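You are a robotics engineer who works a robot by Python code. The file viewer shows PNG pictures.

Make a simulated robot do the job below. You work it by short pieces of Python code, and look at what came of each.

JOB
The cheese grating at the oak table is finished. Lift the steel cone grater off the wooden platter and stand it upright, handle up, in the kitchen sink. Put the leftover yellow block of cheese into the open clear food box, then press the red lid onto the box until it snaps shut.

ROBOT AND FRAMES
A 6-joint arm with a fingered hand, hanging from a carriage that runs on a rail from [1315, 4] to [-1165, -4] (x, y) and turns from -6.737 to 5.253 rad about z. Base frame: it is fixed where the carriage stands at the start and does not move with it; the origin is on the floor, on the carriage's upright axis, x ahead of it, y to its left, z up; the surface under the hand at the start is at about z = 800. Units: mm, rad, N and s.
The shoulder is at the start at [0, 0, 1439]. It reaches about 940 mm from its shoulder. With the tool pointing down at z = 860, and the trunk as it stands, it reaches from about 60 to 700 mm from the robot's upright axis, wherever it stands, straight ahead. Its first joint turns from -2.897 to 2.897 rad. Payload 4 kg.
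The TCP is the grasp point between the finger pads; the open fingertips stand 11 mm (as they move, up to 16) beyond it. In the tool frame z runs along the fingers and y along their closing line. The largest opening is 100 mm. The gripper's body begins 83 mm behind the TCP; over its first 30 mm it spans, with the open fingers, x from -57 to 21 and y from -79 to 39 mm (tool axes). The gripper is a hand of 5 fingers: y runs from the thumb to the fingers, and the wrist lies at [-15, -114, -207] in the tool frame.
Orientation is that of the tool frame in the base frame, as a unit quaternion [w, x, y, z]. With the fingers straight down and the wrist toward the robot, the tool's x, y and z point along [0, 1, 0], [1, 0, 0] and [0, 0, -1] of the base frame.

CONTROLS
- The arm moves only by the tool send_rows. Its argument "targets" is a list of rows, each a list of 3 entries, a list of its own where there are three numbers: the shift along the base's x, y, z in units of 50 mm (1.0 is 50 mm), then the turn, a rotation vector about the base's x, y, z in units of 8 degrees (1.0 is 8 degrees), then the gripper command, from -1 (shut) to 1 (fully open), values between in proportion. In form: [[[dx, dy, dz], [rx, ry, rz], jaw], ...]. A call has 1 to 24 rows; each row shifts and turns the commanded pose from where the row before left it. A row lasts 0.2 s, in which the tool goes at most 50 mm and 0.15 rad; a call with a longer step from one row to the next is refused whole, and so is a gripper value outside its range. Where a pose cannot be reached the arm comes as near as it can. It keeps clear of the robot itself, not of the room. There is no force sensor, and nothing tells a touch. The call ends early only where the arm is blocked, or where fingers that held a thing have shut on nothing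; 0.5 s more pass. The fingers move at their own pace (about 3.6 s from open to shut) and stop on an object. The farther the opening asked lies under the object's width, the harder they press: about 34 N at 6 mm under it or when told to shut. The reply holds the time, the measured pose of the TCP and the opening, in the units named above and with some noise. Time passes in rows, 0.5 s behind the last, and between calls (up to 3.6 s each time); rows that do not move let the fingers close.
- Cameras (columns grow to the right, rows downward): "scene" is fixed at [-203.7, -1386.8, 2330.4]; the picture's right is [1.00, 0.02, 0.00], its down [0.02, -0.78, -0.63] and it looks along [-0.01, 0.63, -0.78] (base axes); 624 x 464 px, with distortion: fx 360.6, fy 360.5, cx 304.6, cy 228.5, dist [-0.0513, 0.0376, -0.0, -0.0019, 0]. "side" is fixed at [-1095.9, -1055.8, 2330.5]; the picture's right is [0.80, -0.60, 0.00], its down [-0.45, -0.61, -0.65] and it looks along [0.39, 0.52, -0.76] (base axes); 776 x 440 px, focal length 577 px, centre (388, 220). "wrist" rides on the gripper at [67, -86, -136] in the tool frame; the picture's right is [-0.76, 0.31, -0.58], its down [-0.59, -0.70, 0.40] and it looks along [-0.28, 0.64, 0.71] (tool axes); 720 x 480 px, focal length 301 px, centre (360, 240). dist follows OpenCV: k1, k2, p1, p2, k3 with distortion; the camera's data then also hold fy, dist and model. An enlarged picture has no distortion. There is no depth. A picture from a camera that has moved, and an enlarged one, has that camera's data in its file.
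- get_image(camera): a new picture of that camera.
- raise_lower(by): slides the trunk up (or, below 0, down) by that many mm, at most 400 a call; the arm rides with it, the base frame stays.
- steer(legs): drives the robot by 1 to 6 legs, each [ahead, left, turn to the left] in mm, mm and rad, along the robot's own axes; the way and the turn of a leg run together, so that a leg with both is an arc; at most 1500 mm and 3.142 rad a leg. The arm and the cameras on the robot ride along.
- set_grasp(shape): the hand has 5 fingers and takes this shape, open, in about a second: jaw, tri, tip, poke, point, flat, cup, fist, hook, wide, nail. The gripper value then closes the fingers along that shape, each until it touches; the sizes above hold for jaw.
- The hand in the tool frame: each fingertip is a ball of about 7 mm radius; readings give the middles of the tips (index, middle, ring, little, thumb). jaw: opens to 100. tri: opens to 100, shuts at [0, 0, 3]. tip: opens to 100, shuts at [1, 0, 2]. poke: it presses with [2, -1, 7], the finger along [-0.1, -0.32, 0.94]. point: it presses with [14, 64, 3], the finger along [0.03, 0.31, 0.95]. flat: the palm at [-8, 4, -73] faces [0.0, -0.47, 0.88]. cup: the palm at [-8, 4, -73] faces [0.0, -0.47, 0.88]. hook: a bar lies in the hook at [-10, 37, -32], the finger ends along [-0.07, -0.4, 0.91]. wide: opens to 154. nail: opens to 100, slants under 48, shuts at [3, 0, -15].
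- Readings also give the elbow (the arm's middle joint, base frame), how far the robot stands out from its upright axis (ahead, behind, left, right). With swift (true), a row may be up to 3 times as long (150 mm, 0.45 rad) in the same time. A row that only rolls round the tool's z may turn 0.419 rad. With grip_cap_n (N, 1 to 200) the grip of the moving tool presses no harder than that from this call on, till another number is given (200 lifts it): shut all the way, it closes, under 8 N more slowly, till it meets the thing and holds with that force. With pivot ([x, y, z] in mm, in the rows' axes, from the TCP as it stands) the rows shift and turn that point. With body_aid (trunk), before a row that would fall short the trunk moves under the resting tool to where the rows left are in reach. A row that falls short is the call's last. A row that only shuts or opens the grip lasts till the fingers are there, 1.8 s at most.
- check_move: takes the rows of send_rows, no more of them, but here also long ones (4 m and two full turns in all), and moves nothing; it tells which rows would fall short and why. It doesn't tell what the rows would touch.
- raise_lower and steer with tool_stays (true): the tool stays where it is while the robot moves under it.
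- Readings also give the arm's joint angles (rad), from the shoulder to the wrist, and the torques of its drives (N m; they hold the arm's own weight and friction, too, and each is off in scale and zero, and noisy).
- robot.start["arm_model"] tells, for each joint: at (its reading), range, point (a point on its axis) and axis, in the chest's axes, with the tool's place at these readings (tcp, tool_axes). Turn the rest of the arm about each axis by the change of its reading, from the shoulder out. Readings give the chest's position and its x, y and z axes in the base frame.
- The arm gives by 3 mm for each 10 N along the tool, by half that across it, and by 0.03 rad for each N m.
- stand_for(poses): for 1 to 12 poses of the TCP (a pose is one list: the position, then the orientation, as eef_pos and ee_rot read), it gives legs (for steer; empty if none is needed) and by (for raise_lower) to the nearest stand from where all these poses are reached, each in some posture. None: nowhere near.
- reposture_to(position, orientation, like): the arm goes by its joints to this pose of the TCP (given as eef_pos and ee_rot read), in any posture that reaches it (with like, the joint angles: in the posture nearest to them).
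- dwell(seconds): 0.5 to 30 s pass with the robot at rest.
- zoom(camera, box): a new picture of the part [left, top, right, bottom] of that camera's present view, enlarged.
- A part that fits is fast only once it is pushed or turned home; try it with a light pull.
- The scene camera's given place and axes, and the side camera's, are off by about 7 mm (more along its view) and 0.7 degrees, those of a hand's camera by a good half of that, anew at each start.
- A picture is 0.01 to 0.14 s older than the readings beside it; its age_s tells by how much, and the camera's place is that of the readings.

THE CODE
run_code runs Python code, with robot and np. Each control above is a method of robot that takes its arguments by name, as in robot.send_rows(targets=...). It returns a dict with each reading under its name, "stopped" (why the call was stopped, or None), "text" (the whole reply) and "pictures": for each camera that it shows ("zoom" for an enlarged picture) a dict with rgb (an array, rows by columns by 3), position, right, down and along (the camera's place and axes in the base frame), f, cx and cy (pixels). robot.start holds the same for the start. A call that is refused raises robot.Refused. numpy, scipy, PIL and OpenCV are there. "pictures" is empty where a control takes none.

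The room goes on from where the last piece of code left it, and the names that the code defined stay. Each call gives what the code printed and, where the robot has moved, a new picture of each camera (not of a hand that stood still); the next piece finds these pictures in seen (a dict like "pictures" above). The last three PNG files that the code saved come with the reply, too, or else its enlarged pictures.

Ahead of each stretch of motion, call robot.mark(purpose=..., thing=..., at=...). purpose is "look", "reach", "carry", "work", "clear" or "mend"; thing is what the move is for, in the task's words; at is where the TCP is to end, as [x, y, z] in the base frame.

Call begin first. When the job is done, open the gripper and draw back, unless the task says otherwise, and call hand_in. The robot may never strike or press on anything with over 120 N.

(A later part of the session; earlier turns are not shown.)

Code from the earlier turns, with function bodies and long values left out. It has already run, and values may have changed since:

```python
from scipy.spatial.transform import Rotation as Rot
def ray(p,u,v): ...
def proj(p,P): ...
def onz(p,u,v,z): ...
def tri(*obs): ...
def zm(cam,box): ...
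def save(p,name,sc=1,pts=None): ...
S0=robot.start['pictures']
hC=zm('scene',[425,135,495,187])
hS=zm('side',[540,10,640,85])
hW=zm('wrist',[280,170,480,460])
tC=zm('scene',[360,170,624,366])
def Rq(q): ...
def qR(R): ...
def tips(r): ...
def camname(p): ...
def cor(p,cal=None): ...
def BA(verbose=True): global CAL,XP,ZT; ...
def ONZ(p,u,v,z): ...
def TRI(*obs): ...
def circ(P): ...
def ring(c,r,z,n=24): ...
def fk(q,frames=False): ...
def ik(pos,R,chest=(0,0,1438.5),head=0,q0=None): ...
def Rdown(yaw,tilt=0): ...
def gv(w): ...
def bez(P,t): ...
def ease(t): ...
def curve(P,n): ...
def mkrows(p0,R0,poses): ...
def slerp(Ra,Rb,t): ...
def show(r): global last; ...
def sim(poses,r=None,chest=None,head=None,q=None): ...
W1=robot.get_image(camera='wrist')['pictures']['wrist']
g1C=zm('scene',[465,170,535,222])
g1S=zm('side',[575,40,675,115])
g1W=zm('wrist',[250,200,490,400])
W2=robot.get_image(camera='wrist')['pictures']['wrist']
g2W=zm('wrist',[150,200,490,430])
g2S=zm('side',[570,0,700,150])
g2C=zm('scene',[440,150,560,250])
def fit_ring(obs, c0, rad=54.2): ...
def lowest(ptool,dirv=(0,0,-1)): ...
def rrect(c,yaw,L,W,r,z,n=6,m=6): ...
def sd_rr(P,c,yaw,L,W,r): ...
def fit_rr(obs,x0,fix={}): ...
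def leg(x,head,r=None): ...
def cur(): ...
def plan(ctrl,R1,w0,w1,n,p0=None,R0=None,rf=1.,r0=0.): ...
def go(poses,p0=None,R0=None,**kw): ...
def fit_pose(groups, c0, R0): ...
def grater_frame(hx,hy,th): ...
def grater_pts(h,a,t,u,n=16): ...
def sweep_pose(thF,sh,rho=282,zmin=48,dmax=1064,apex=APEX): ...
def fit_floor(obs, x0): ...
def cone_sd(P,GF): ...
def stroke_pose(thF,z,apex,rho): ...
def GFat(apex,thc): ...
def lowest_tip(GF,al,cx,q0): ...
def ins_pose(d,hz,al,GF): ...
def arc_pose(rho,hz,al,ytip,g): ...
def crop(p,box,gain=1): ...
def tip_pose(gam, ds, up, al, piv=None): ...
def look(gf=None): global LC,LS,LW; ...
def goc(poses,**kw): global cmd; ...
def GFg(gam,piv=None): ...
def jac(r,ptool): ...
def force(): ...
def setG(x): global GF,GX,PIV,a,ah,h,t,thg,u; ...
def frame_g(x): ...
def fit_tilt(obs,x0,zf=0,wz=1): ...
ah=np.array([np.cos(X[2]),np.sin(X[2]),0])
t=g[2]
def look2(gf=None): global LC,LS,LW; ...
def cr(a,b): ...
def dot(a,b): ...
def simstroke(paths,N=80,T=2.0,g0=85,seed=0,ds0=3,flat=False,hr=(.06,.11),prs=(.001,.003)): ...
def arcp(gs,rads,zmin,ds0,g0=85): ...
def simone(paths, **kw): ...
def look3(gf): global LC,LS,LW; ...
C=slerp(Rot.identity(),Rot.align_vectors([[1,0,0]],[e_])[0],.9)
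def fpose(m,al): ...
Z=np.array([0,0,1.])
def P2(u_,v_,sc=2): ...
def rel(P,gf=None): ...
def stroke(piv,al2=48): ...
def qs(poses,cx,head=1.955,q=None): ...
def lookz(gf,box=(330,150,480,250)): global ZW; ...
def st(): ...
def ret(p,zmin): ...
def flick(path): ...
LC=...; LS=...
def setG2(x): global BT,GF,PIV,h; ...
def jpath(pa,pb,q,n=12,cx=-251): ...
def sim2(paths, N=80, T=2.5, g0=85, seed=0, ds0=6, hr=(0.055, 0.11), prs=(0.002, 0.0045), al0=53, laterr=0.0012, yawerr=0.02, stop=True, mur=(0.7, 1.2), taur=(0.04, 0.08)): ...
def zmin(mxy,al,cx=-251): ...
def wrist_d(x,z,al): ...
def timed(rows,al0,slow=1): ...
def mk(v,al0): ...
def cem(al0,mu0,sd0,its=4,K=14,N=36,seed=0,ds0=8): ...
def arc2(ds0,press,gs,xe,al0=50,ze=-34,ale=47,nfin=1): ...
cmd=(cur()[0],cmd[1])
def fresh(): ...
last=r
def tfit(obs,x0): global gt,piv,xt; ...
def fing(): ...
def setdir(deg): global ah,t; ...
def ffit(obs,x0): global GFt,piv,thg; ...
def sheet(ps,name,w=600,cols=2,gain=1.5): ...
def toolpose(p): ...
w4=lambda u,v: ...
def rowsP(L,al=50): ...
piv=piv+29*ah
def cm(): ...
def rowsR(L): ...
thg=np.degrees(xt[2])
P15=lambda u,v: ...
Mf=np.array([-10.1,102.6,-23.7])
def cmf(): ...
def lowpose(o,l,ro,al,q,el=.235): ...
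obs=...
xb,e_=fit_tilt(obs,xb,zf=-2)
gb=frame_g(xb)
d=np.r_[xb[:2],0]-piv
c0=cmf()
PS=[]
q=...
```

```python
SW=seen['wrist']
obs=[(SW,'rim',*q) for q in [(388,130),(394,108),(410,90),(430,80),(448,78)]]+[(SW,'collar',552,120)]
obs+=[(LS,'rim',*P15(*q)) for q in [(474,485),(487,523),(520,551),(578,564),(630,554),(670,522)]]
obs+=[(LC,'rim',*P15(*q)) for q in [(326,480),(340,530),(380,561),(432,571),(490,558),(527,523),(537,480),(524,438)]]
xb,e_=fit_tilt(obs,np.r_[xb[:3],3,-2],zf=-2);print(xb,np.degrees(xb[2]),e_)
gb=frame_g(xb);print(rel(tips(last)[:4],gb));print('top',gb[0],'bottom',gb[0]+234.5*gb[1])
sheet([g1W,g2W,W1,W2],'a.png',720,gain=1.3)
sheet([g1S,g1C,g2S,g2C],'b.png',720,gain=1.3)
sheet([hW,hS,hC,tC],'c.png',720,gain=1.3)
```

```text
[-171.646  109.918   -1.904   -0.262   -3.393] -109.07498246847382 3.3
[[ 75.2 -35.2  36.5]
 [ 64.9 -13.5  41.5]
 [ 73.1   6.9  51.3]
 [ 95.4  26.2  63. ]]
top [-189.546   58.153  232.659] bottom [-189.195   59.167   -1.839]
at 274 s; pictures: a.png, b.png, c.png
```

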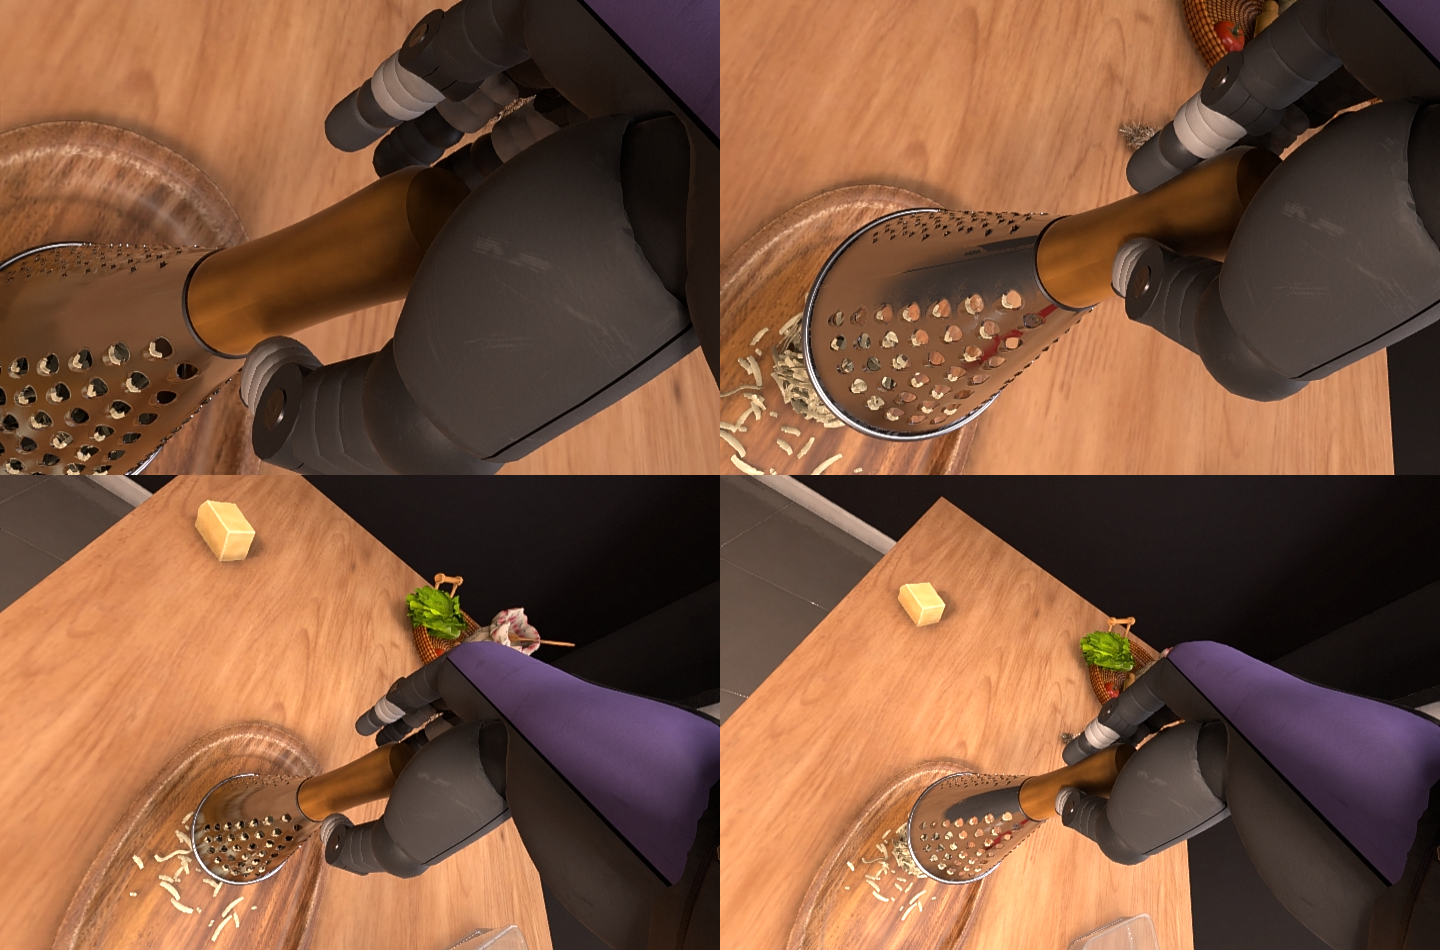

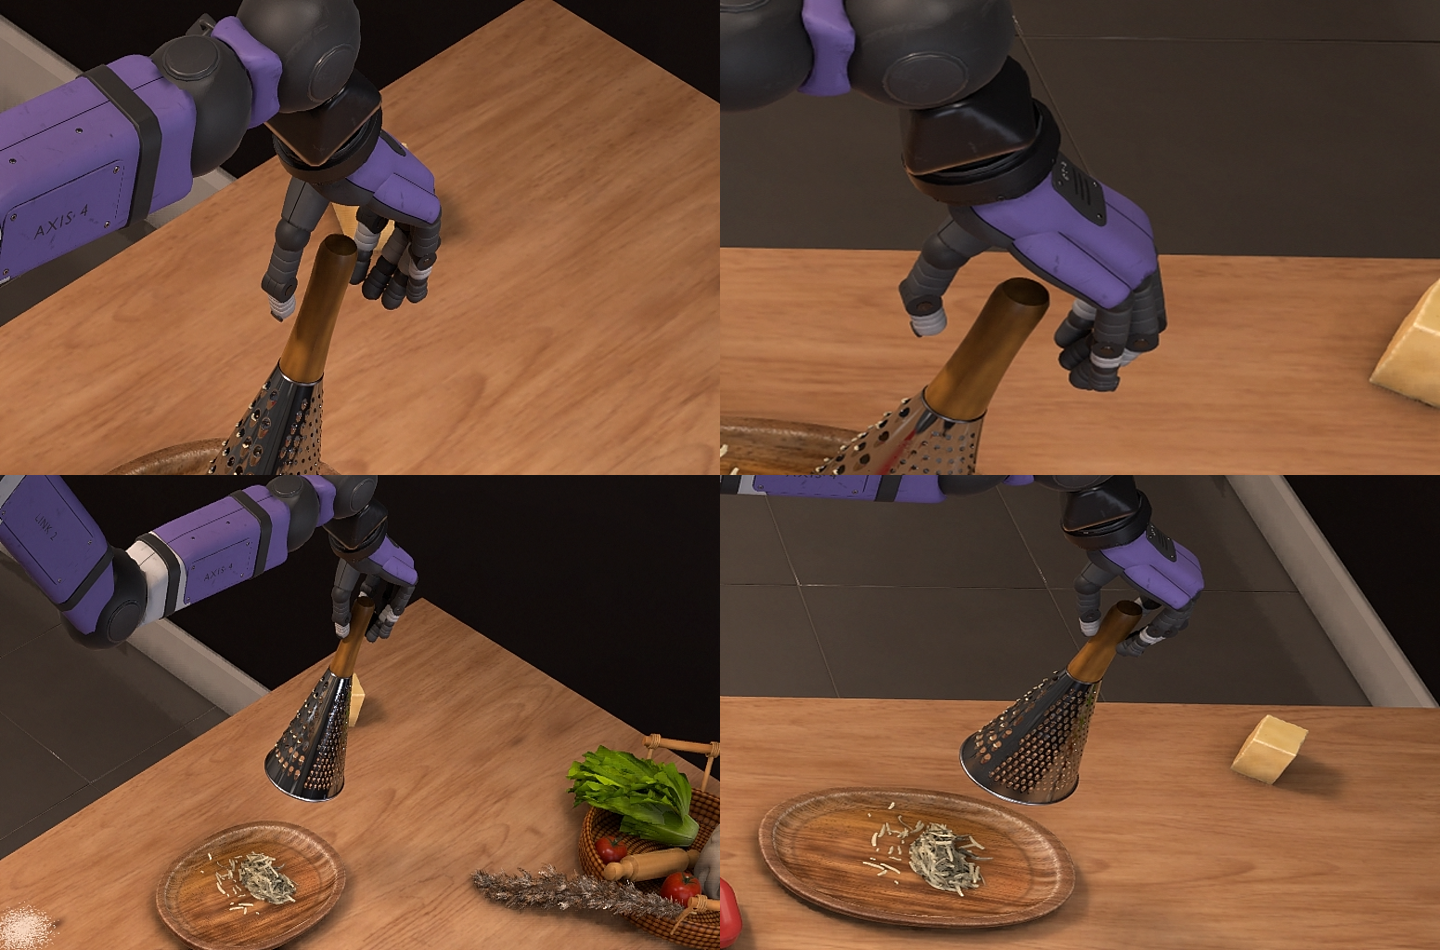

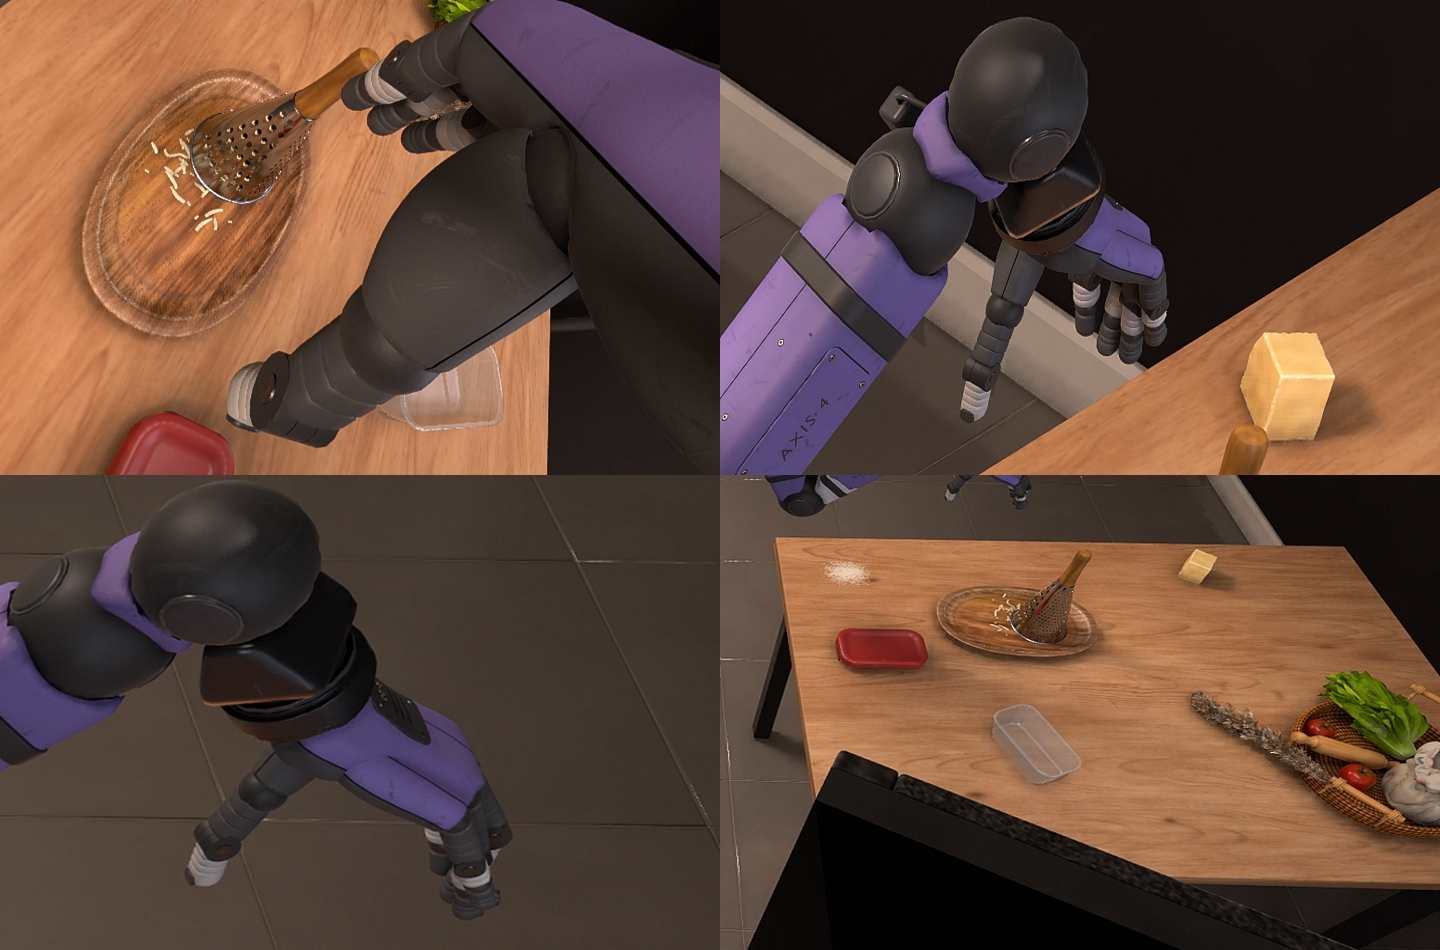

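```python
G=np.array([-189.3,58.8,0]);WR=np.array([-15,-114,-207.])
p0,R0=cmd;w0=p0+R0.apply(WR);RG_=Rdown(160);p1=G+[0,0,272];w1=p1+RG_.apply(WR)
print(w0,w1,(RG_*R0.inv()).magnitude())
def clear(P):
    r_=np.hypot(*(P[:,:2]-G[:2]).T);z=P[:,2]
    return np.where(z<146,r_-(54-.267*z),np.hypot(np.maximum(r_-14,0),np.maximum(z-234,0)))-8
FT=np.array(last['fingertips']);KN=np.array([[8,25,-72],[-12,28,-70],[-30,25,-72],[-48,18,-76.]]);HP=np.r_[FT,KN,(FT[:4]+KN)/2]
n=18;PS=[]
ctrl=np.array([w0,w0+[0,0,150]+15*ah+20*t,w0+[0,0,260]+20*ah+130*t,w1+[20,-60,60],w1])
from math import comb
ss=np.r_[.03,.08,.14,np.linspace(.2,.95,14),1];ks=np.r_[0,0,.02,np.linspace(.07,.97,14),1]
for s_,k in zip(ss,ks):
    w=sum(comb(4,i)*s_**i*(1-s_)**(4-i)*ctrl[i] for i in range(5));R=slerp(R0,RG_,k);PS.append((w-R.apply(WR),R,1))
Q,E=qs(PS,-250.9,q=np.array(last['joint angles'])+[0,0,0,.2,0,0,0]);pp=p0
for P_,q,e1 in zip(PS,Q,E):
    print(P_[0].round(),round(np.linalg.norm(P_[0]-pp)),q.round(2),e1,clear(P_[0]+P_[1].apply(HP)).min().round());pp=P_[0]
```

```text
[-205.386   12.898  345.826] [-77.045  33.905 479.   ] 2.0079889910690696
[-276.  -38.  143.] 18 [ 1.6  -0.24  0.    0.66  0.08 -0.63 -0.58] 0.0 5.0
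[-272.  -43.  172.] 29 [ 1.68 -0.36  0.    0.94  0.12 -0.78 -0.69] 0.0 14.0
[-263.  -49.  203.] 33 [ 1.79 -0.45  0.    1.16  0.15 -0.9  -0.87] 0.0 22.0
[-251.  -51.  230.] 30 [ 1.91 -0.5   0.    1.32  0.15 -1.   -1.1 ] 0.0 18.0
[-239.  -51.  253.] 26 [ 2.02 -0.52  0.    1.43  0.12 -1.09 -1.32] 0.0 8.0
[-226.  -49.  272.] 23 [ 2.1  -0.54  0.    1.52  0.08 -1.18 -1.5 ] 0.0 -1.0
[-214.  -47.  289.] 20 [ 2.17 -0.54  0.    1.59  0.02 -1.27 -1.64] 0.0 3.0
[-202.  -43.  301.] 18 [ 2.23 -0.53  0.    1.63 -0.06 -1.35 -1.75] 0.0 22.0
[-192.  -38.  311.] 15 [ 2.28 -0.51  0.    1.66 -0.18 -1.43 -1.82] 0.0 38.0
[-184.  -32.  317.] 12 [ 2.34 -0.49  0.    1.66 -0.35 -1.49 -1.84] 0.0 51.0
[-177.  -24.  319.] 11 [ 2.42 -0.45  0.    1.63 -0.59 -1.55 -1.8 ] 0.0 62.0
[-172.  -15.  319.] 10 [ 2.51 -0.39  0.    1.56 -1.   -1.6  -1.61] 0.0 70.0
[-170.   -4.  316.] 11 [ 2.54 -0.28  0.    1.4  -1.47 -1.61 -1.29] 2.3 76.0
[-169.    7.  310.] 13 [ 2.48 -0.25  0.    1.33 -1.47 -1.6  -1.37] 5.6 81.0
[-172.   20.  302.] 15 [ 2.41 -0.22  0.    1.25 -1.47 -1.58 -1.45] 5.9 85.0
[-176.   33.  293.] 17 [ 2.35 -0.19  0.    1.18 -1.47 -1.56 -1.52] 3.4 90.0
[-184.   47.  283.] 19 [ 2.27 -0.17  0.    1.11 -1.43 -1.54 -1.62] 0.0 95.0
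[-189.   59.  272.] 17 [ 2.19 -0.18  0.    1.09 -1.29 -1.5  -1.77] 0.0 91.0
at 274 s; pictures: none, as the robot has not moved
```

```python
RG_=Rdown(180);CX1=-50
p1=G+[-249.1-CX1,0,275];w1=p1+RG_.apply(WR);print(w1)
ctrl=np.array([w0,w0+[0,0,160]+12*ah+6*t,w0+[0,0,250]+15*ah,w1+[20,-10,60],w1])
PS=[];ss=np.r_[.03,.08,.14,np.linspace(.2,.95,15),1];ks=np.r_[0,0,.03,np.linspace(.08,.97,15),1]
Rv=Rdown(thg+180,0);Rrel=Rv.inv()*R0
for s_,k in zip(ss,ks):
    w=sum(comb(4,i)*s_**i*(1-s_)**(4-i)*ctrl[i] for i in range(5));R=slerp(Rv,RG_,k)*slerp(Rrel,Rot.identity(),np.clip((k-.2)/.8,0,1));PS.append((w-R.apply(WR),R,1))
Q,E=qs(PS,-250.9,q=np.array(last['joint angles'])+[0,0,0,.2,0,0,0]);pp,RR=p0,R0
for P_,q,e1 in zip(PS,Q,E):
    print(P_[0].round(),round(np.linalg.norm(P_[0]-pp)),round((P_[1]*RR.inv()).magnitude(),3),q.round(2),e1,clear(P_[0]+P_[1].apply(np.r_[HP,[[67,-86,-136],[80,-86,-120]]])).min().round());pp,RR=P_[:2]
print(qs([(G+[0,0,z],RG_,1) for z in (275,230,185)]+[(np.array(p),RG_,1) for p in [(-200,62,250),(-300,80,400),(-450,100,540),(-620,120,650)]],CX1-1.7,q=Q[-1])[0].round(2))
```

```text
[-274.4   73.8  482. ]
[-278.  -37.  144.] 19 0.0 [ 1.57 -0.25  0.    0.68  0.07 -0.64 -0.55] 0.0 5.0
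[-279.  -39.  174.] 30 0.0 [ 1.58 -0.38  0.    0.96  0.09 -0.79 -0.58] 0.0 15.0
[-276.  -45.  206.] 33 0.062 [ 1.57 -0.48  0.    1.18  0.12 -0.91 -0.65] 0.0 27.0
[-272.  -52.  235.] 30 0.103 [ 1.51 -0.56  0.    1.34  0.15 -0.99 -0.73] 0.0 32.0
[-265.  -60.  257.] 24 0.13 [ 1.42 -0.61  0.    1.46  0.18 -1.05 -0.81] 0.0 35.0
[-258.  -64.  275.] 20 0.132 [ 1.33 -0.65  0.    1.55  0.2  -1.08 -0.86] 0.0 32.0
[-249.  -52.  286.] 18 0.159 [ 1.34 -0.68  0.    1.62  0.15 -1.07 -0.98] 0.0 13.0
[-244.  -37.  294.] 18 0.159 [ 1.38 -0.71  0.    1.68  0.07 -1.05 -1.1 ] 0.0 15.0
[-243.  -21.  301.] 18 0.159 [ 1.44 -0.73  0.    1.72 -0.03 -1.04 -1.22] 0.0 34.0
[-247.   -3.  305.] 18 0.159 [ 1.51 -0.74  0.    1.74 -0.14 -1.04 -1.34] 0.0 61.0
[-255.   15.  307.] 19 0.159 [ 1.57 -0.75  0.    1.75 -0.26 -1.05 -1.45] 0.0 86.0
[-266.   31.  307.] 20 0.159 [ 1.62 -0.75  0.    1.74 -0.38 -1.07 -1.53] 0.0 113.0
[-282.   46.  306.] 21 0.159 [ 1.64 -0.74  0.    1.72 -0.5  -1.09 -1.59] 0.0 140.0
[-299.   58.  303.] 21 0.159 [ 1.62 -0.72  0.    1.68 -0.62 -1.11 -1.61] 0.0 165.0
[-319.   66.  299.] 22 0.159 [ 1.57 -0.69  0.    1.63 -0.74 -1.12 -1.6 ] 0.0 184.0
[-339.   69.  294.] 21 0.159 [ 1.48 -0.65  0.    1.57 -0.86 -1.13 -1.56] 0.0 199.0
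[-359.   68.  289.] 21 0.159 [ 1.38 -0.6   0.    1.49 -0.97 -1.12 -1.51] 0.0 214.0
[-378.   62.  283.] 20 0.159 [ 1.28 -0.55  0.    1.4  -1.06 -1.11 -1.49] 0.0 205.0
[-388.   59.  275.] 14 0.075 [ 1.15 -0.51  0.    1.33 -1.07 -1.05 -1.44] 0.0 196.0
[[ 1.15 -0.51  0.    1.33 -1.07 -1.05 -1.44]
 [ 0.97 -0.4   0.    1.09 -0.89 -0.87 -1.5 ]
 [ 0.83 -0.26  0.    0.76 -0.76 -0.66 -1.59]
 [ 0.81 -0.44  0.    1.21 -0.94 -0.83 -1.3 ]
 [-0.22 -0.48  0.    1.86 -0.8  -0.81 -0.22]
 [-0.56 -0.03  0.    1.99 -1.17 -1.18  0.62]
 [-0.73  0.55  0.    1.58 -1.43 -1.3   1.06]]
at 274 s; pictures: none, as the robot has not moved
```

```python
PS=[];ss=np.r_[.03,.08,.14,np.linspace(.2,.95,17),1];ks=np.r_[0,0,.03,np.linspace(.08,.97,17),1]
for s_,k in zip(ss,ks):
    w=sum(comb(4,i)*s_**i*(1-s_)**(4-i)*ctrl[i] for i in range(5));R=slerp(Rv,RG_,k)*slerp(Rrel,Rot.identity(),np.clip((k-.24)/.76,0,1));PS.append((w-R.apply(WR),R,1))
robot.mark(purpose='mend',thing='steel cone grater',at=(G+[0,0,275]).tolist())
r=goc(PS)
if not r['stopped']:
    r=robot.set_grasp(shape='tri');show(r)
    r=robot.steer(legs=[leg(CX1,1.955)]);show(r)
LC=zm('scene',[295,235,355,290]);LS=zm('side',[355,255,455,330])
pts=np.r_[grater_pts(G+[0,0,232.5],-Z,np.array([1.,0,0]),np.array([0,1.,0])),tips(last)]
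LW=robot.get_image(camera='wrist')['pictures']['wrist']
save(cor(crop(LW,(0,0,720,480),1.4)),'a.png',2,pts);save(cor(crop(LS,(0,0,776,440),1.8)),'b.png',1.5,pts);save(cor(crop(LC,(0,0,624,464),1.8)),'c.png',1.5,pts)
```

```text
{'stopped': None, 'time_s': 279.4, 'eef_pos': [-386.7, 57.5, 276.9], 'ee_rot': [0.0, 0.708, -0.707, 0.0], 'grip_width': 0.0, 'fingertips': [[11.8, 93.9, -27.2], [-11.4, 102.2, -22.2], [-32.9, 94.0, -27.5], [-53.9, 73.3, -39.3], [41.1, 56.3, -44.9]], 'joint angles': [1.23, -0.515, 0.0, 1.335, -1.082, -1.101, -1.496], 'joint torques': [-1.89, -7.02, -0.4, 2.27, -1.16, -0.09, 0.05], 'elbow': [-365.7, -100.2, 705.8], 'robot x, y, heading': [-249.1, -1.2, 1.955], 'chest position': [-251.7, -0.5, 1046.4]}
{'stopped': None, 'time_s': 280.4, 'eef_pos': [-386.5, 57.5, 276.9], 'ee_rot': [0.0, 0.708, -0.707, 0.0], 'grip_width': 100.0, 'fingertips': [[8.1, 55.6, 0.8], [-9.2, 59.6, 3.2], [-24.5, -14.2, -35.5], [-36.2, -14.1, -40.7], [8.3, -51.4, 5.2]], 'joint angles': [1.23, -0.515, 0.0, 1.335, -1.08, -1.101, -1.496], 'joint torques': [-2.0, -6.75, -0.17, 2.35, -1.26, -0.01, 0.08], 'elbow': [-362.3, -101.9, 707.9], 'robot x, y, heading': [-249.2, -1.2, 1.955], 'chest position': [-251.5, -0.5, 1046.4]}
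{'stopped': None, 'time_s': 282.4, 'eef_pos': [-186.6, 57.5, 276.5], 'ee_rot': [-0.001, -0.707, 0.707, 0.001], 'grip_width': 100.0, 'fingertips': [[8.1, 55.6, 0.8], [-8.4, 56.9, 3.8], [-23.9, -17.2, -40.4], [-34.1, -15.4, -48.6], [0.4, -57.8, 2.8]], 'joint angles': [1.23, -0.515, 0.0, 1.335, -1.08, -1.101, -1.496], 'joint torques': [-2.45, -6.56, 0.06, 2.4, -1.07, -0.03, 0.15], 'elbow': [-159.5, -101.9, 705.5], 'robot x, y, heading': [-47.9, -2.5, 1.953], 'chest position': [-50.1, -0.5, 1046.4]}
at 282 s; pictures: scene, wrist, side, a.png, b.png, c.png
```

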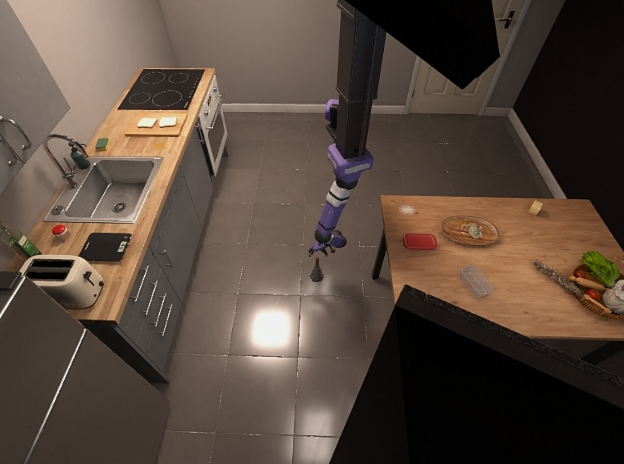

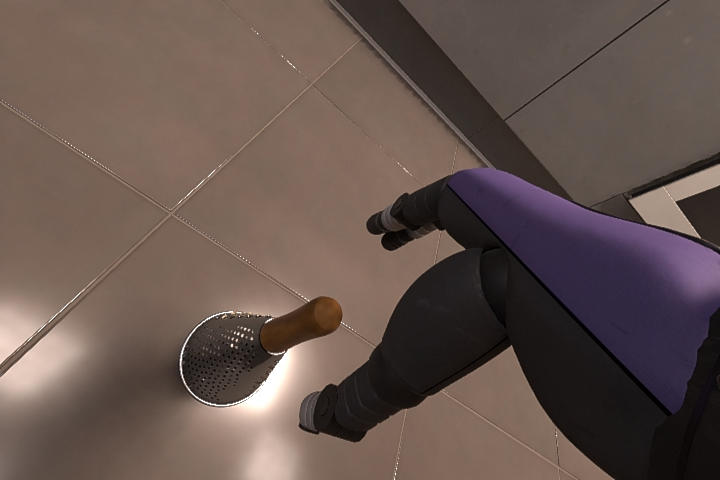

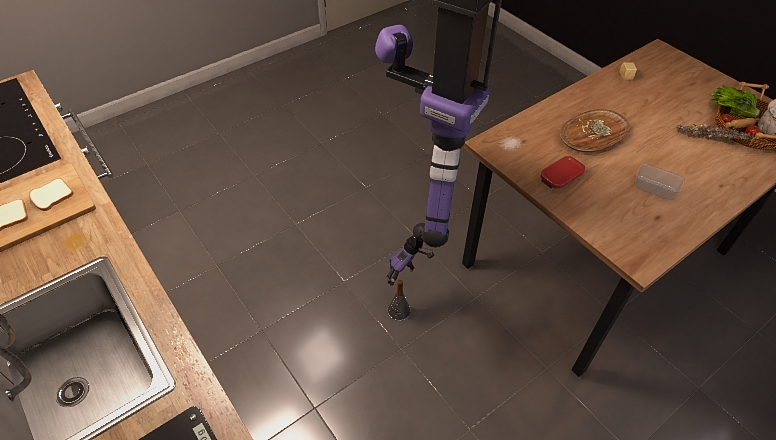

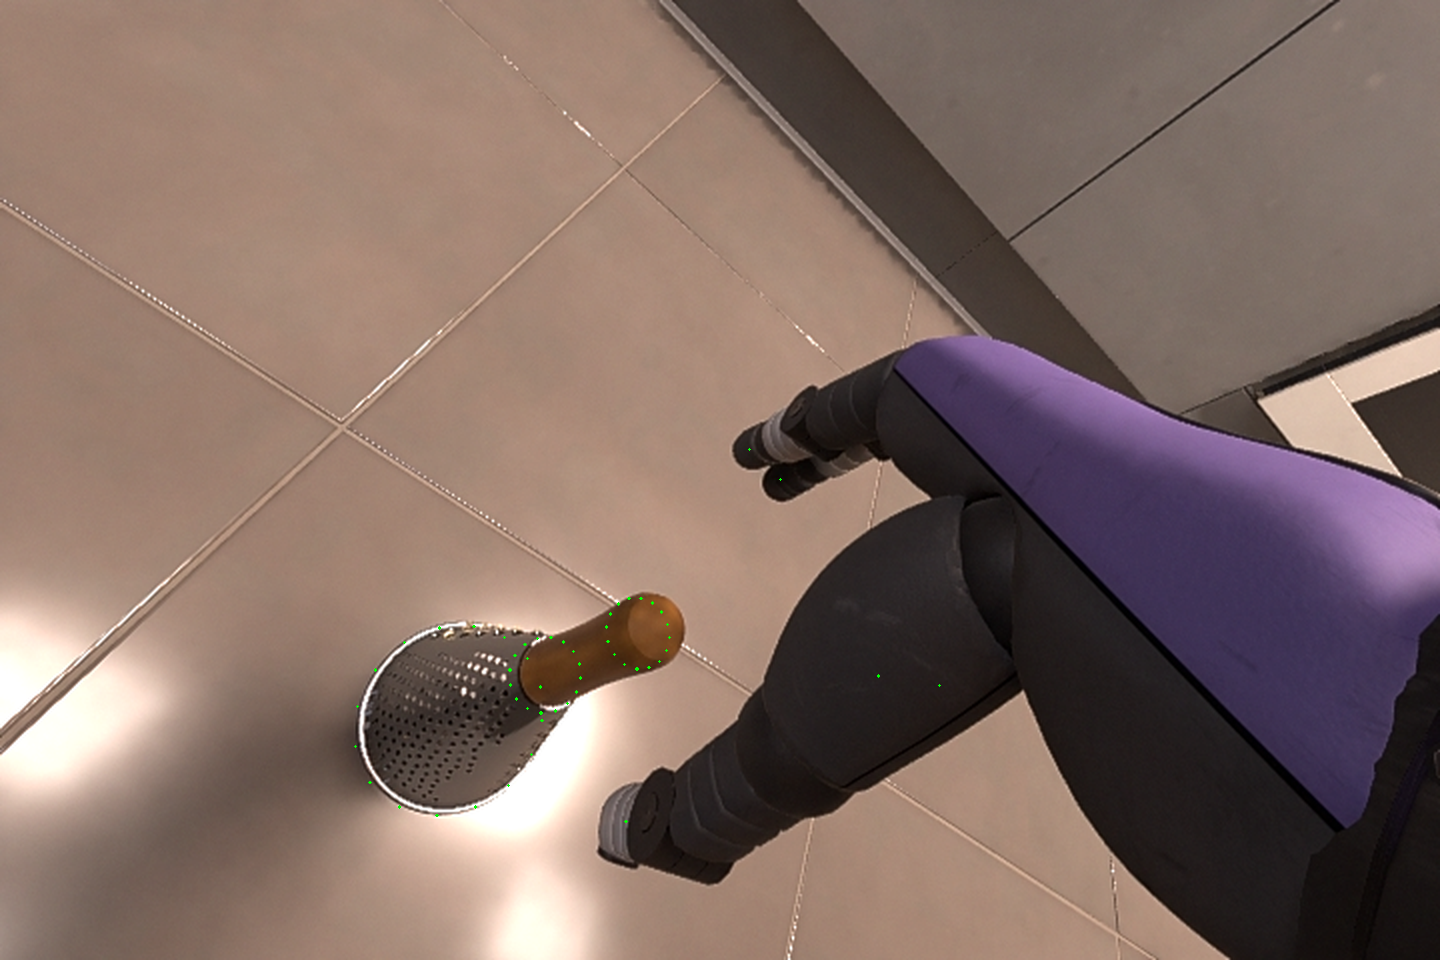

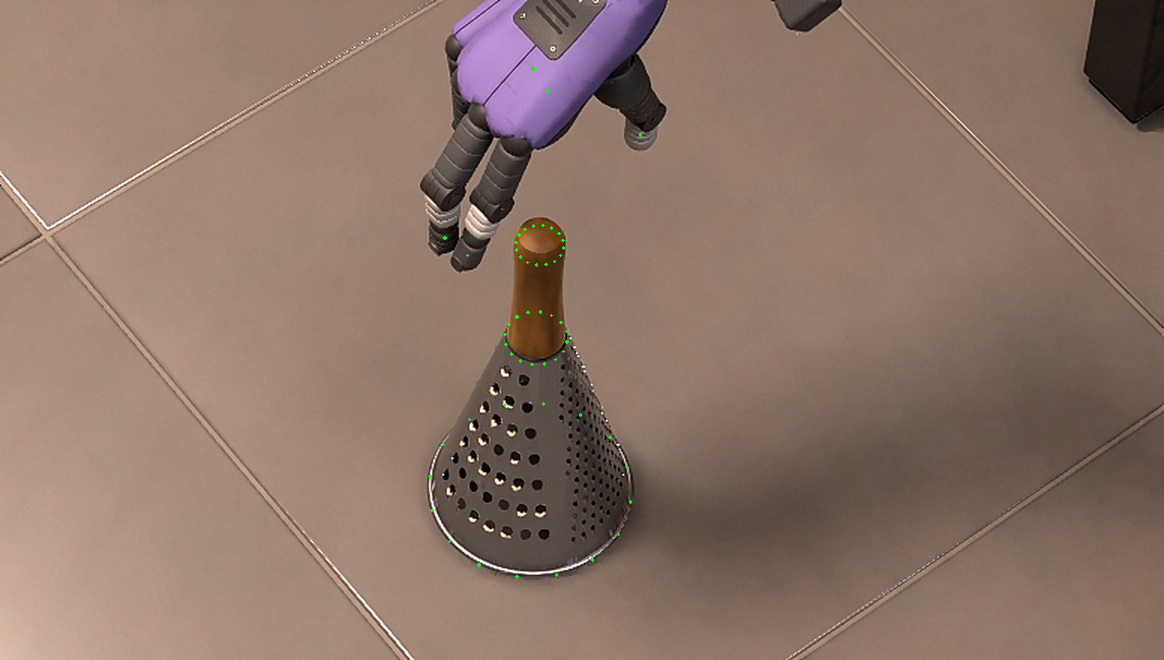

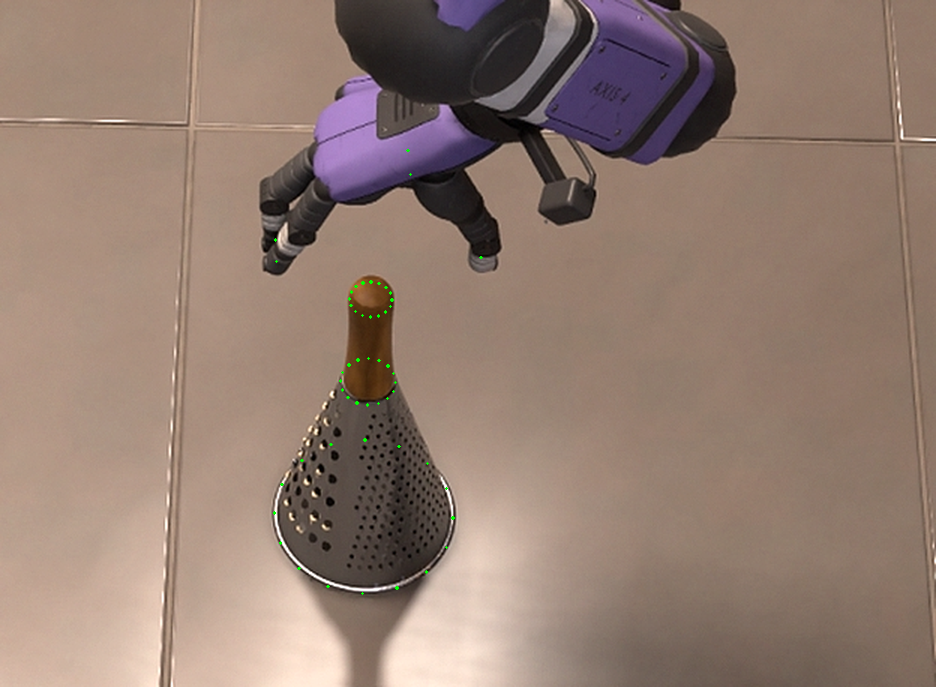

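```python
cmd=(cmd[0]+np.array(last['eef_pos'])-[-386.5,57.5,276.9],cmd[1])
tg=G+[-.3,.4,198]
PS=[(cmd[0]+(tg-cmd[0])*np.array([min(1,2*k),min(1,2*k),k]),RG_,gv(w)) for k,w in [(.15,75),(.42,60),(.7,50),(.9,45),(1,45)]]
robot.mark(purpose='mend',thing='steel cone grater',at=tg.tolist())
r=goc(PS)
def lookg(g=None,top=235.5):
    global LW,LS,LC
    c=cur()[0];su,sv=proj(cor(S0['side']),c-[0,0,40])[0];cu,cv_=proj(cor(S0['scene']),c-[0,0,40])[0]
    LC=zm('scene',[cu-32,cv_-24,cu+32,cv_+24]);LS=zm('side',[su-55,sv-32,su+55,sv+32]);LW=zm('wrist',[180,200,480,400])
    pts=tips(last) if g is None else np.r_[grater_pts(np.r_[g[:2],top],-Z,np.array([1.,0,0]),np.array([0,1.,0])),tips(last)]
    save(cor(crop(LW,(0,0,720,480),1.6)),'a.png',2,pts);save(cor(crop(LS,(0,0,776,440),1.8)),'b.png',1.5,pts);save(cor(crop(LC,(0,0,624,464),1.8)),'c.png',1.5,pts)
lookg(G)
```

```text
{'stopped': None, 'time_s': 284.4, 'eef_pos': [-187.6, 60.2, 200.4], 'ee_rot': [-0.002, -0.707, 0.707, 0.0], 'grip_width': 43.1, 'fingertips': [[8.9, 28.7, 3.9], [-9.3, 29.7, 3.6], [-23.9, -17.2, -40.4], [-32.7, -16.3, -49.7], [-1.4, -30.1, 3.6]], 'joint angles': [0.892, -0.316, 0.0, 0.89, -0.803, -0.749, -1.567], 'joint torques': [-1.48, -3.56, -0.02, 1.32, -1.39, -0.04, 0.0], 'elbow': [-88.7, -70.4, 683.2], 'robot x, y, heading': [-47.6, -2.5, 1.953], 'chest position': [-49.0, -0.8, 1047.7]}
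at 284 s; pictures: scene, wrist, side, a.png, b.png, c.png
```

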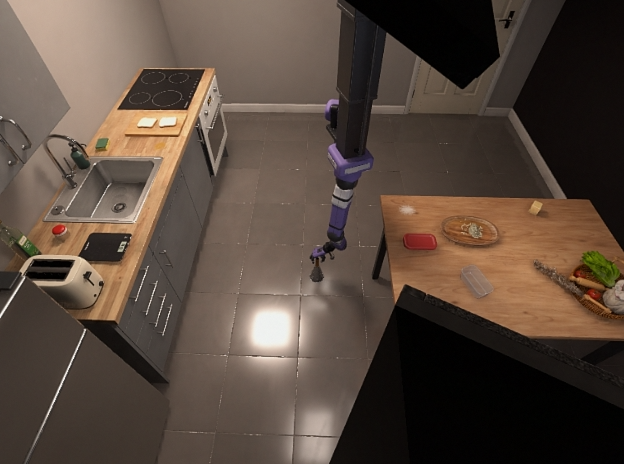

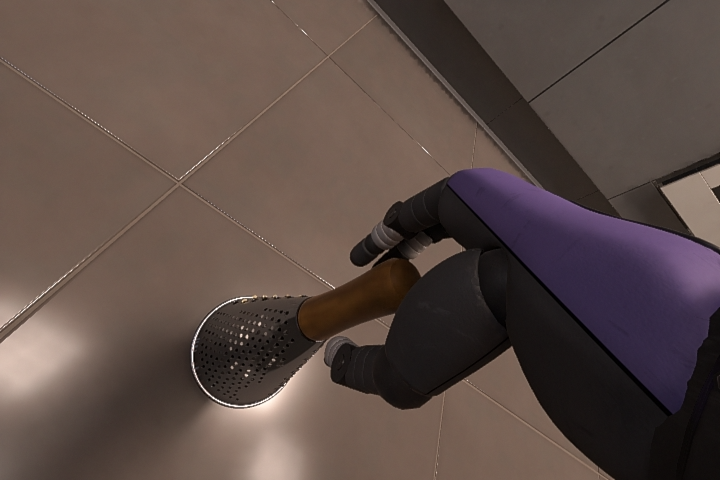

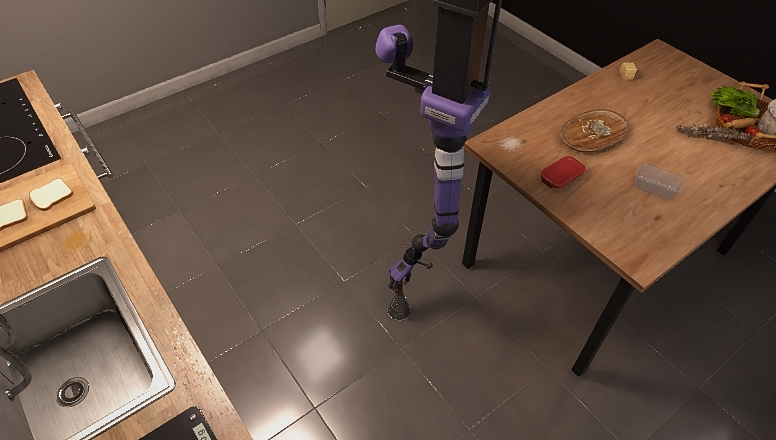

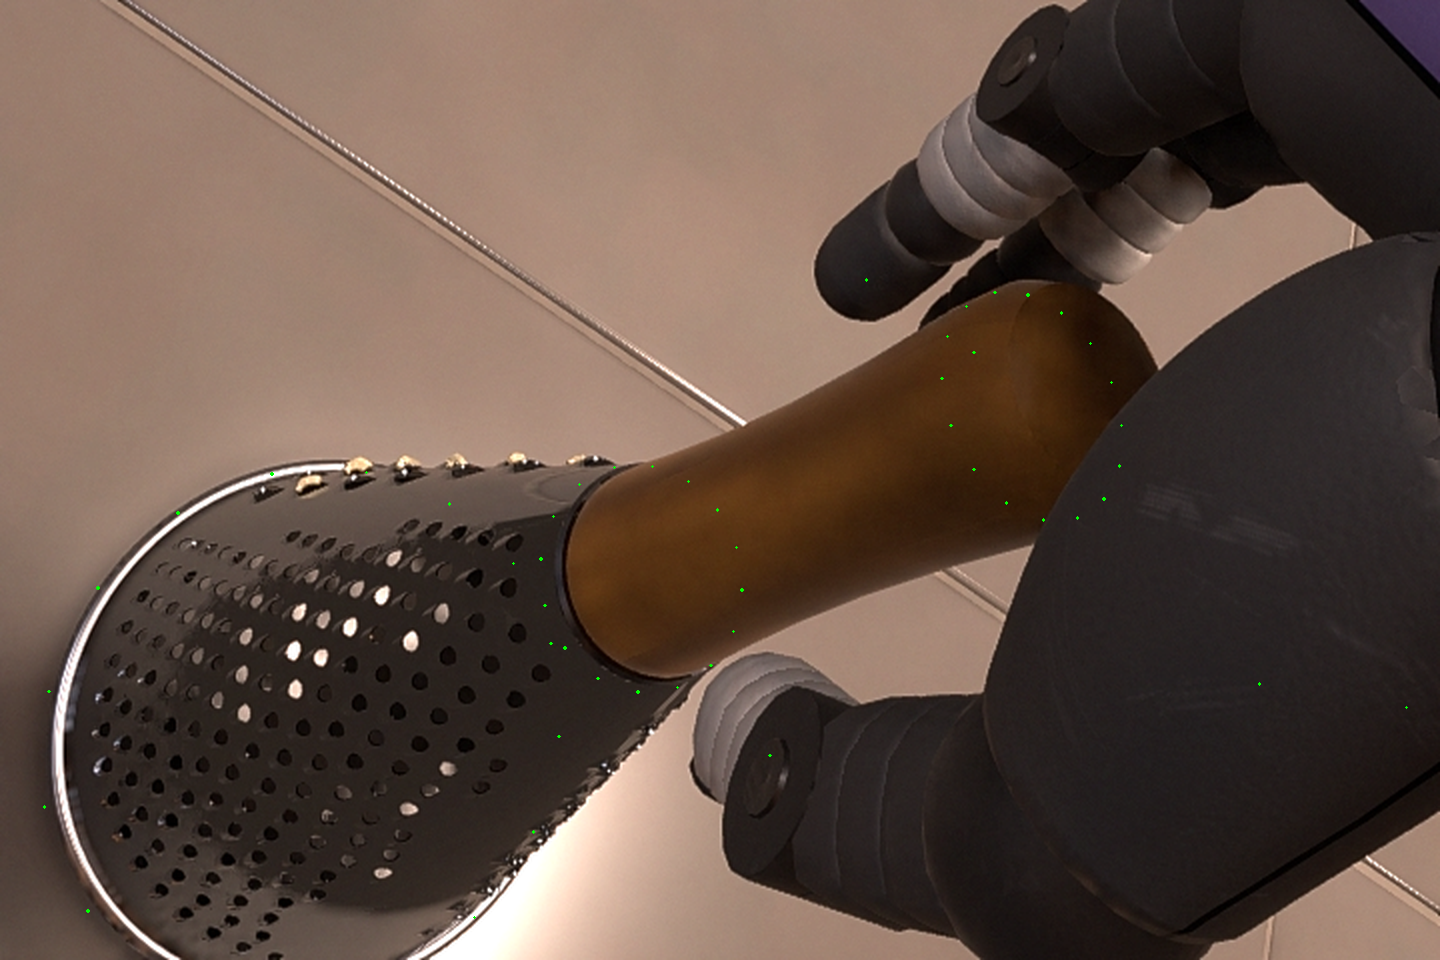

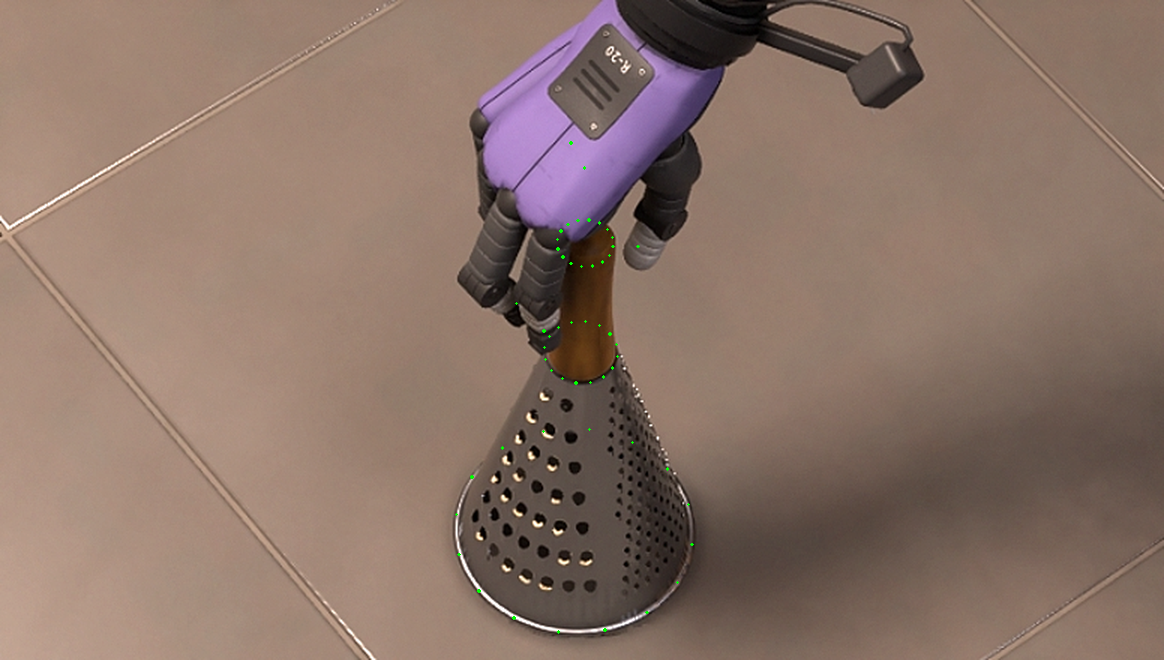

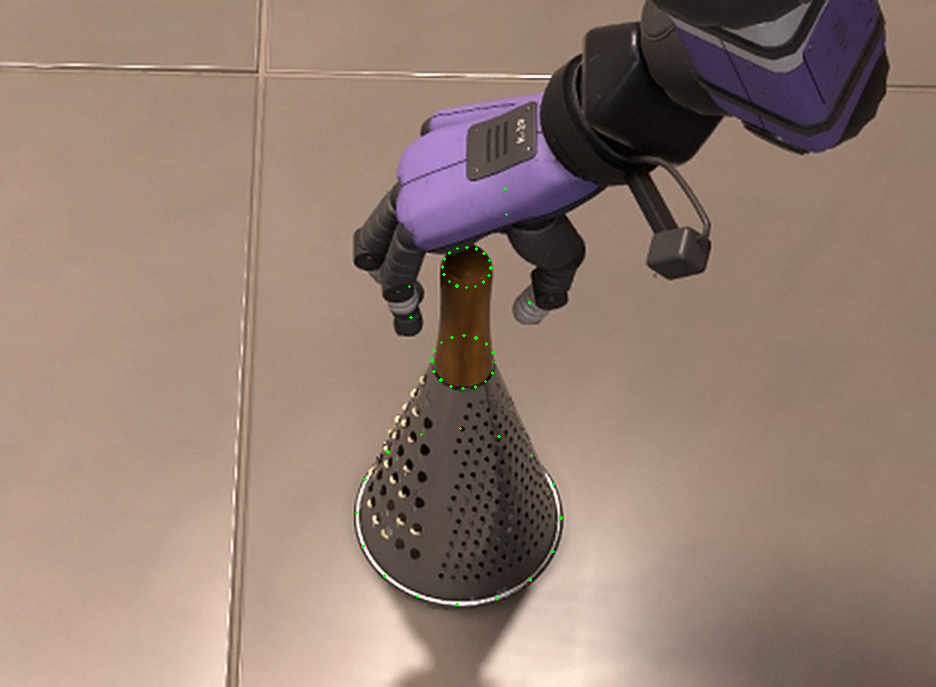

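```python
p=cmd[0].copy()
robot.mark(purpose='mend',thing='steel cone grater',at=(p+[0,0,16]).tolist())
r=goc([(p,RG_,-1),(p,RG_,-1)],grip_cap_n=11)
print(r['text'][:300])
if 15<r['grip_width']<28:
    r=goc([(p+[0,0,7],RG_,-1),(p+[0,0,16],RG_,-1)])
    for i in range(3):
        r=robot.dwell(seconds=1.2);last=r;print(r['time_s'],r['grip_width'],[r['fingertips'][k] for k in (0,1,4)])
lookg(G,249)
```

```text
{'stopped': None, 'time_s': 286.7, 'eef_pos': [-188.0, 60.0, 200.5], 'ee_rot': [0.002, 0.708, -0.707, 0.0], 'grip_width': 18.1, 'fingertips': [[9.5, 17.1, 4.0], [-9.6, 17.4, 3.9], [-22.9, -19.1, -48.8], [-31.8, -17.6, -57.8], [-0.2, -16.5, 3.5]], 'joint angles': [0.888, -0.316, 0.0, 0.89, -0.803, -0.747, -1.564], 'joint torques': [-2.39, -3.57, -0.34, 1.03, -1.43, 0.02, -0.03], 'elbow': [-88.7, -70.4, 683.2], 'robot x, y, heading': [-47.6, -2.5, 1.953], 'chest position': [-49.1, -0.9, 1047.7]}
time_s: 286.7
eef_pos: [-188.0, 60.0, 200.5]
ee_rot: [0.002, 0.708, -0.707, 0.0]
grip_width: 18.1
shape: tri
fingertips: [[9.5, 17.1, 4.0], [-9.6, 17.4, 3.9], [-22.9, -19.1, -48.8], [-31.8, -17.6, -57.8], [-0.2, -16.5, 3.5]]
joint angles: [0.888, -0.316, 0.0, 0.89, -0.803, -0.747, -1.564]
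joint torq
{'stopped': None, 'time_s': 287.8, 'eef_pos': [-185.9, 59.2, 217.1], 'ee_rot': [0.002, 0.708, -0.707, 0.0], 'grip_width': 18.4, 'fingertips': [[8.1, 16.8, 4.3], [-8.9, 17.3, 2.9], [-23.0, -18.6, -56.1], [-32.3, -17.5, -63.4], [0.3, -15.1, 3.5]], 'joint angles': [0.939, -0.368, 0.0, 1.007, -0.852, -0.822, -1.536], 'joint torques': [-2.18, -4.62, 0.04, 1.38, -1.43, -0.04, -0.04], 'elbow': [-100.8, -85.5, 687.4], 'robot x, y, heading': [-47.5, -2.5, 1.953], 'chest position': [-48.9, -0.7, 1047.7]}
289.0 18.1 [[8.1, 16.8, 4.3], [-9.2, 17.0, 4.9], [0.3, -15.1, 3.5]]
290.2 18.1 [[8.1, 16.8, 4.3], [-9.2, 17.0, 4.9], [0.3, -15.1, 3.5]]
291.4 18.0 [[8.1, 16.8, 4.3], [-8.6, 18.1, 4.3], [-0.9, -15.8, 2.7]]
at 291 s; pictures: scene, wrist, side, a.png, b.png, c.png
```

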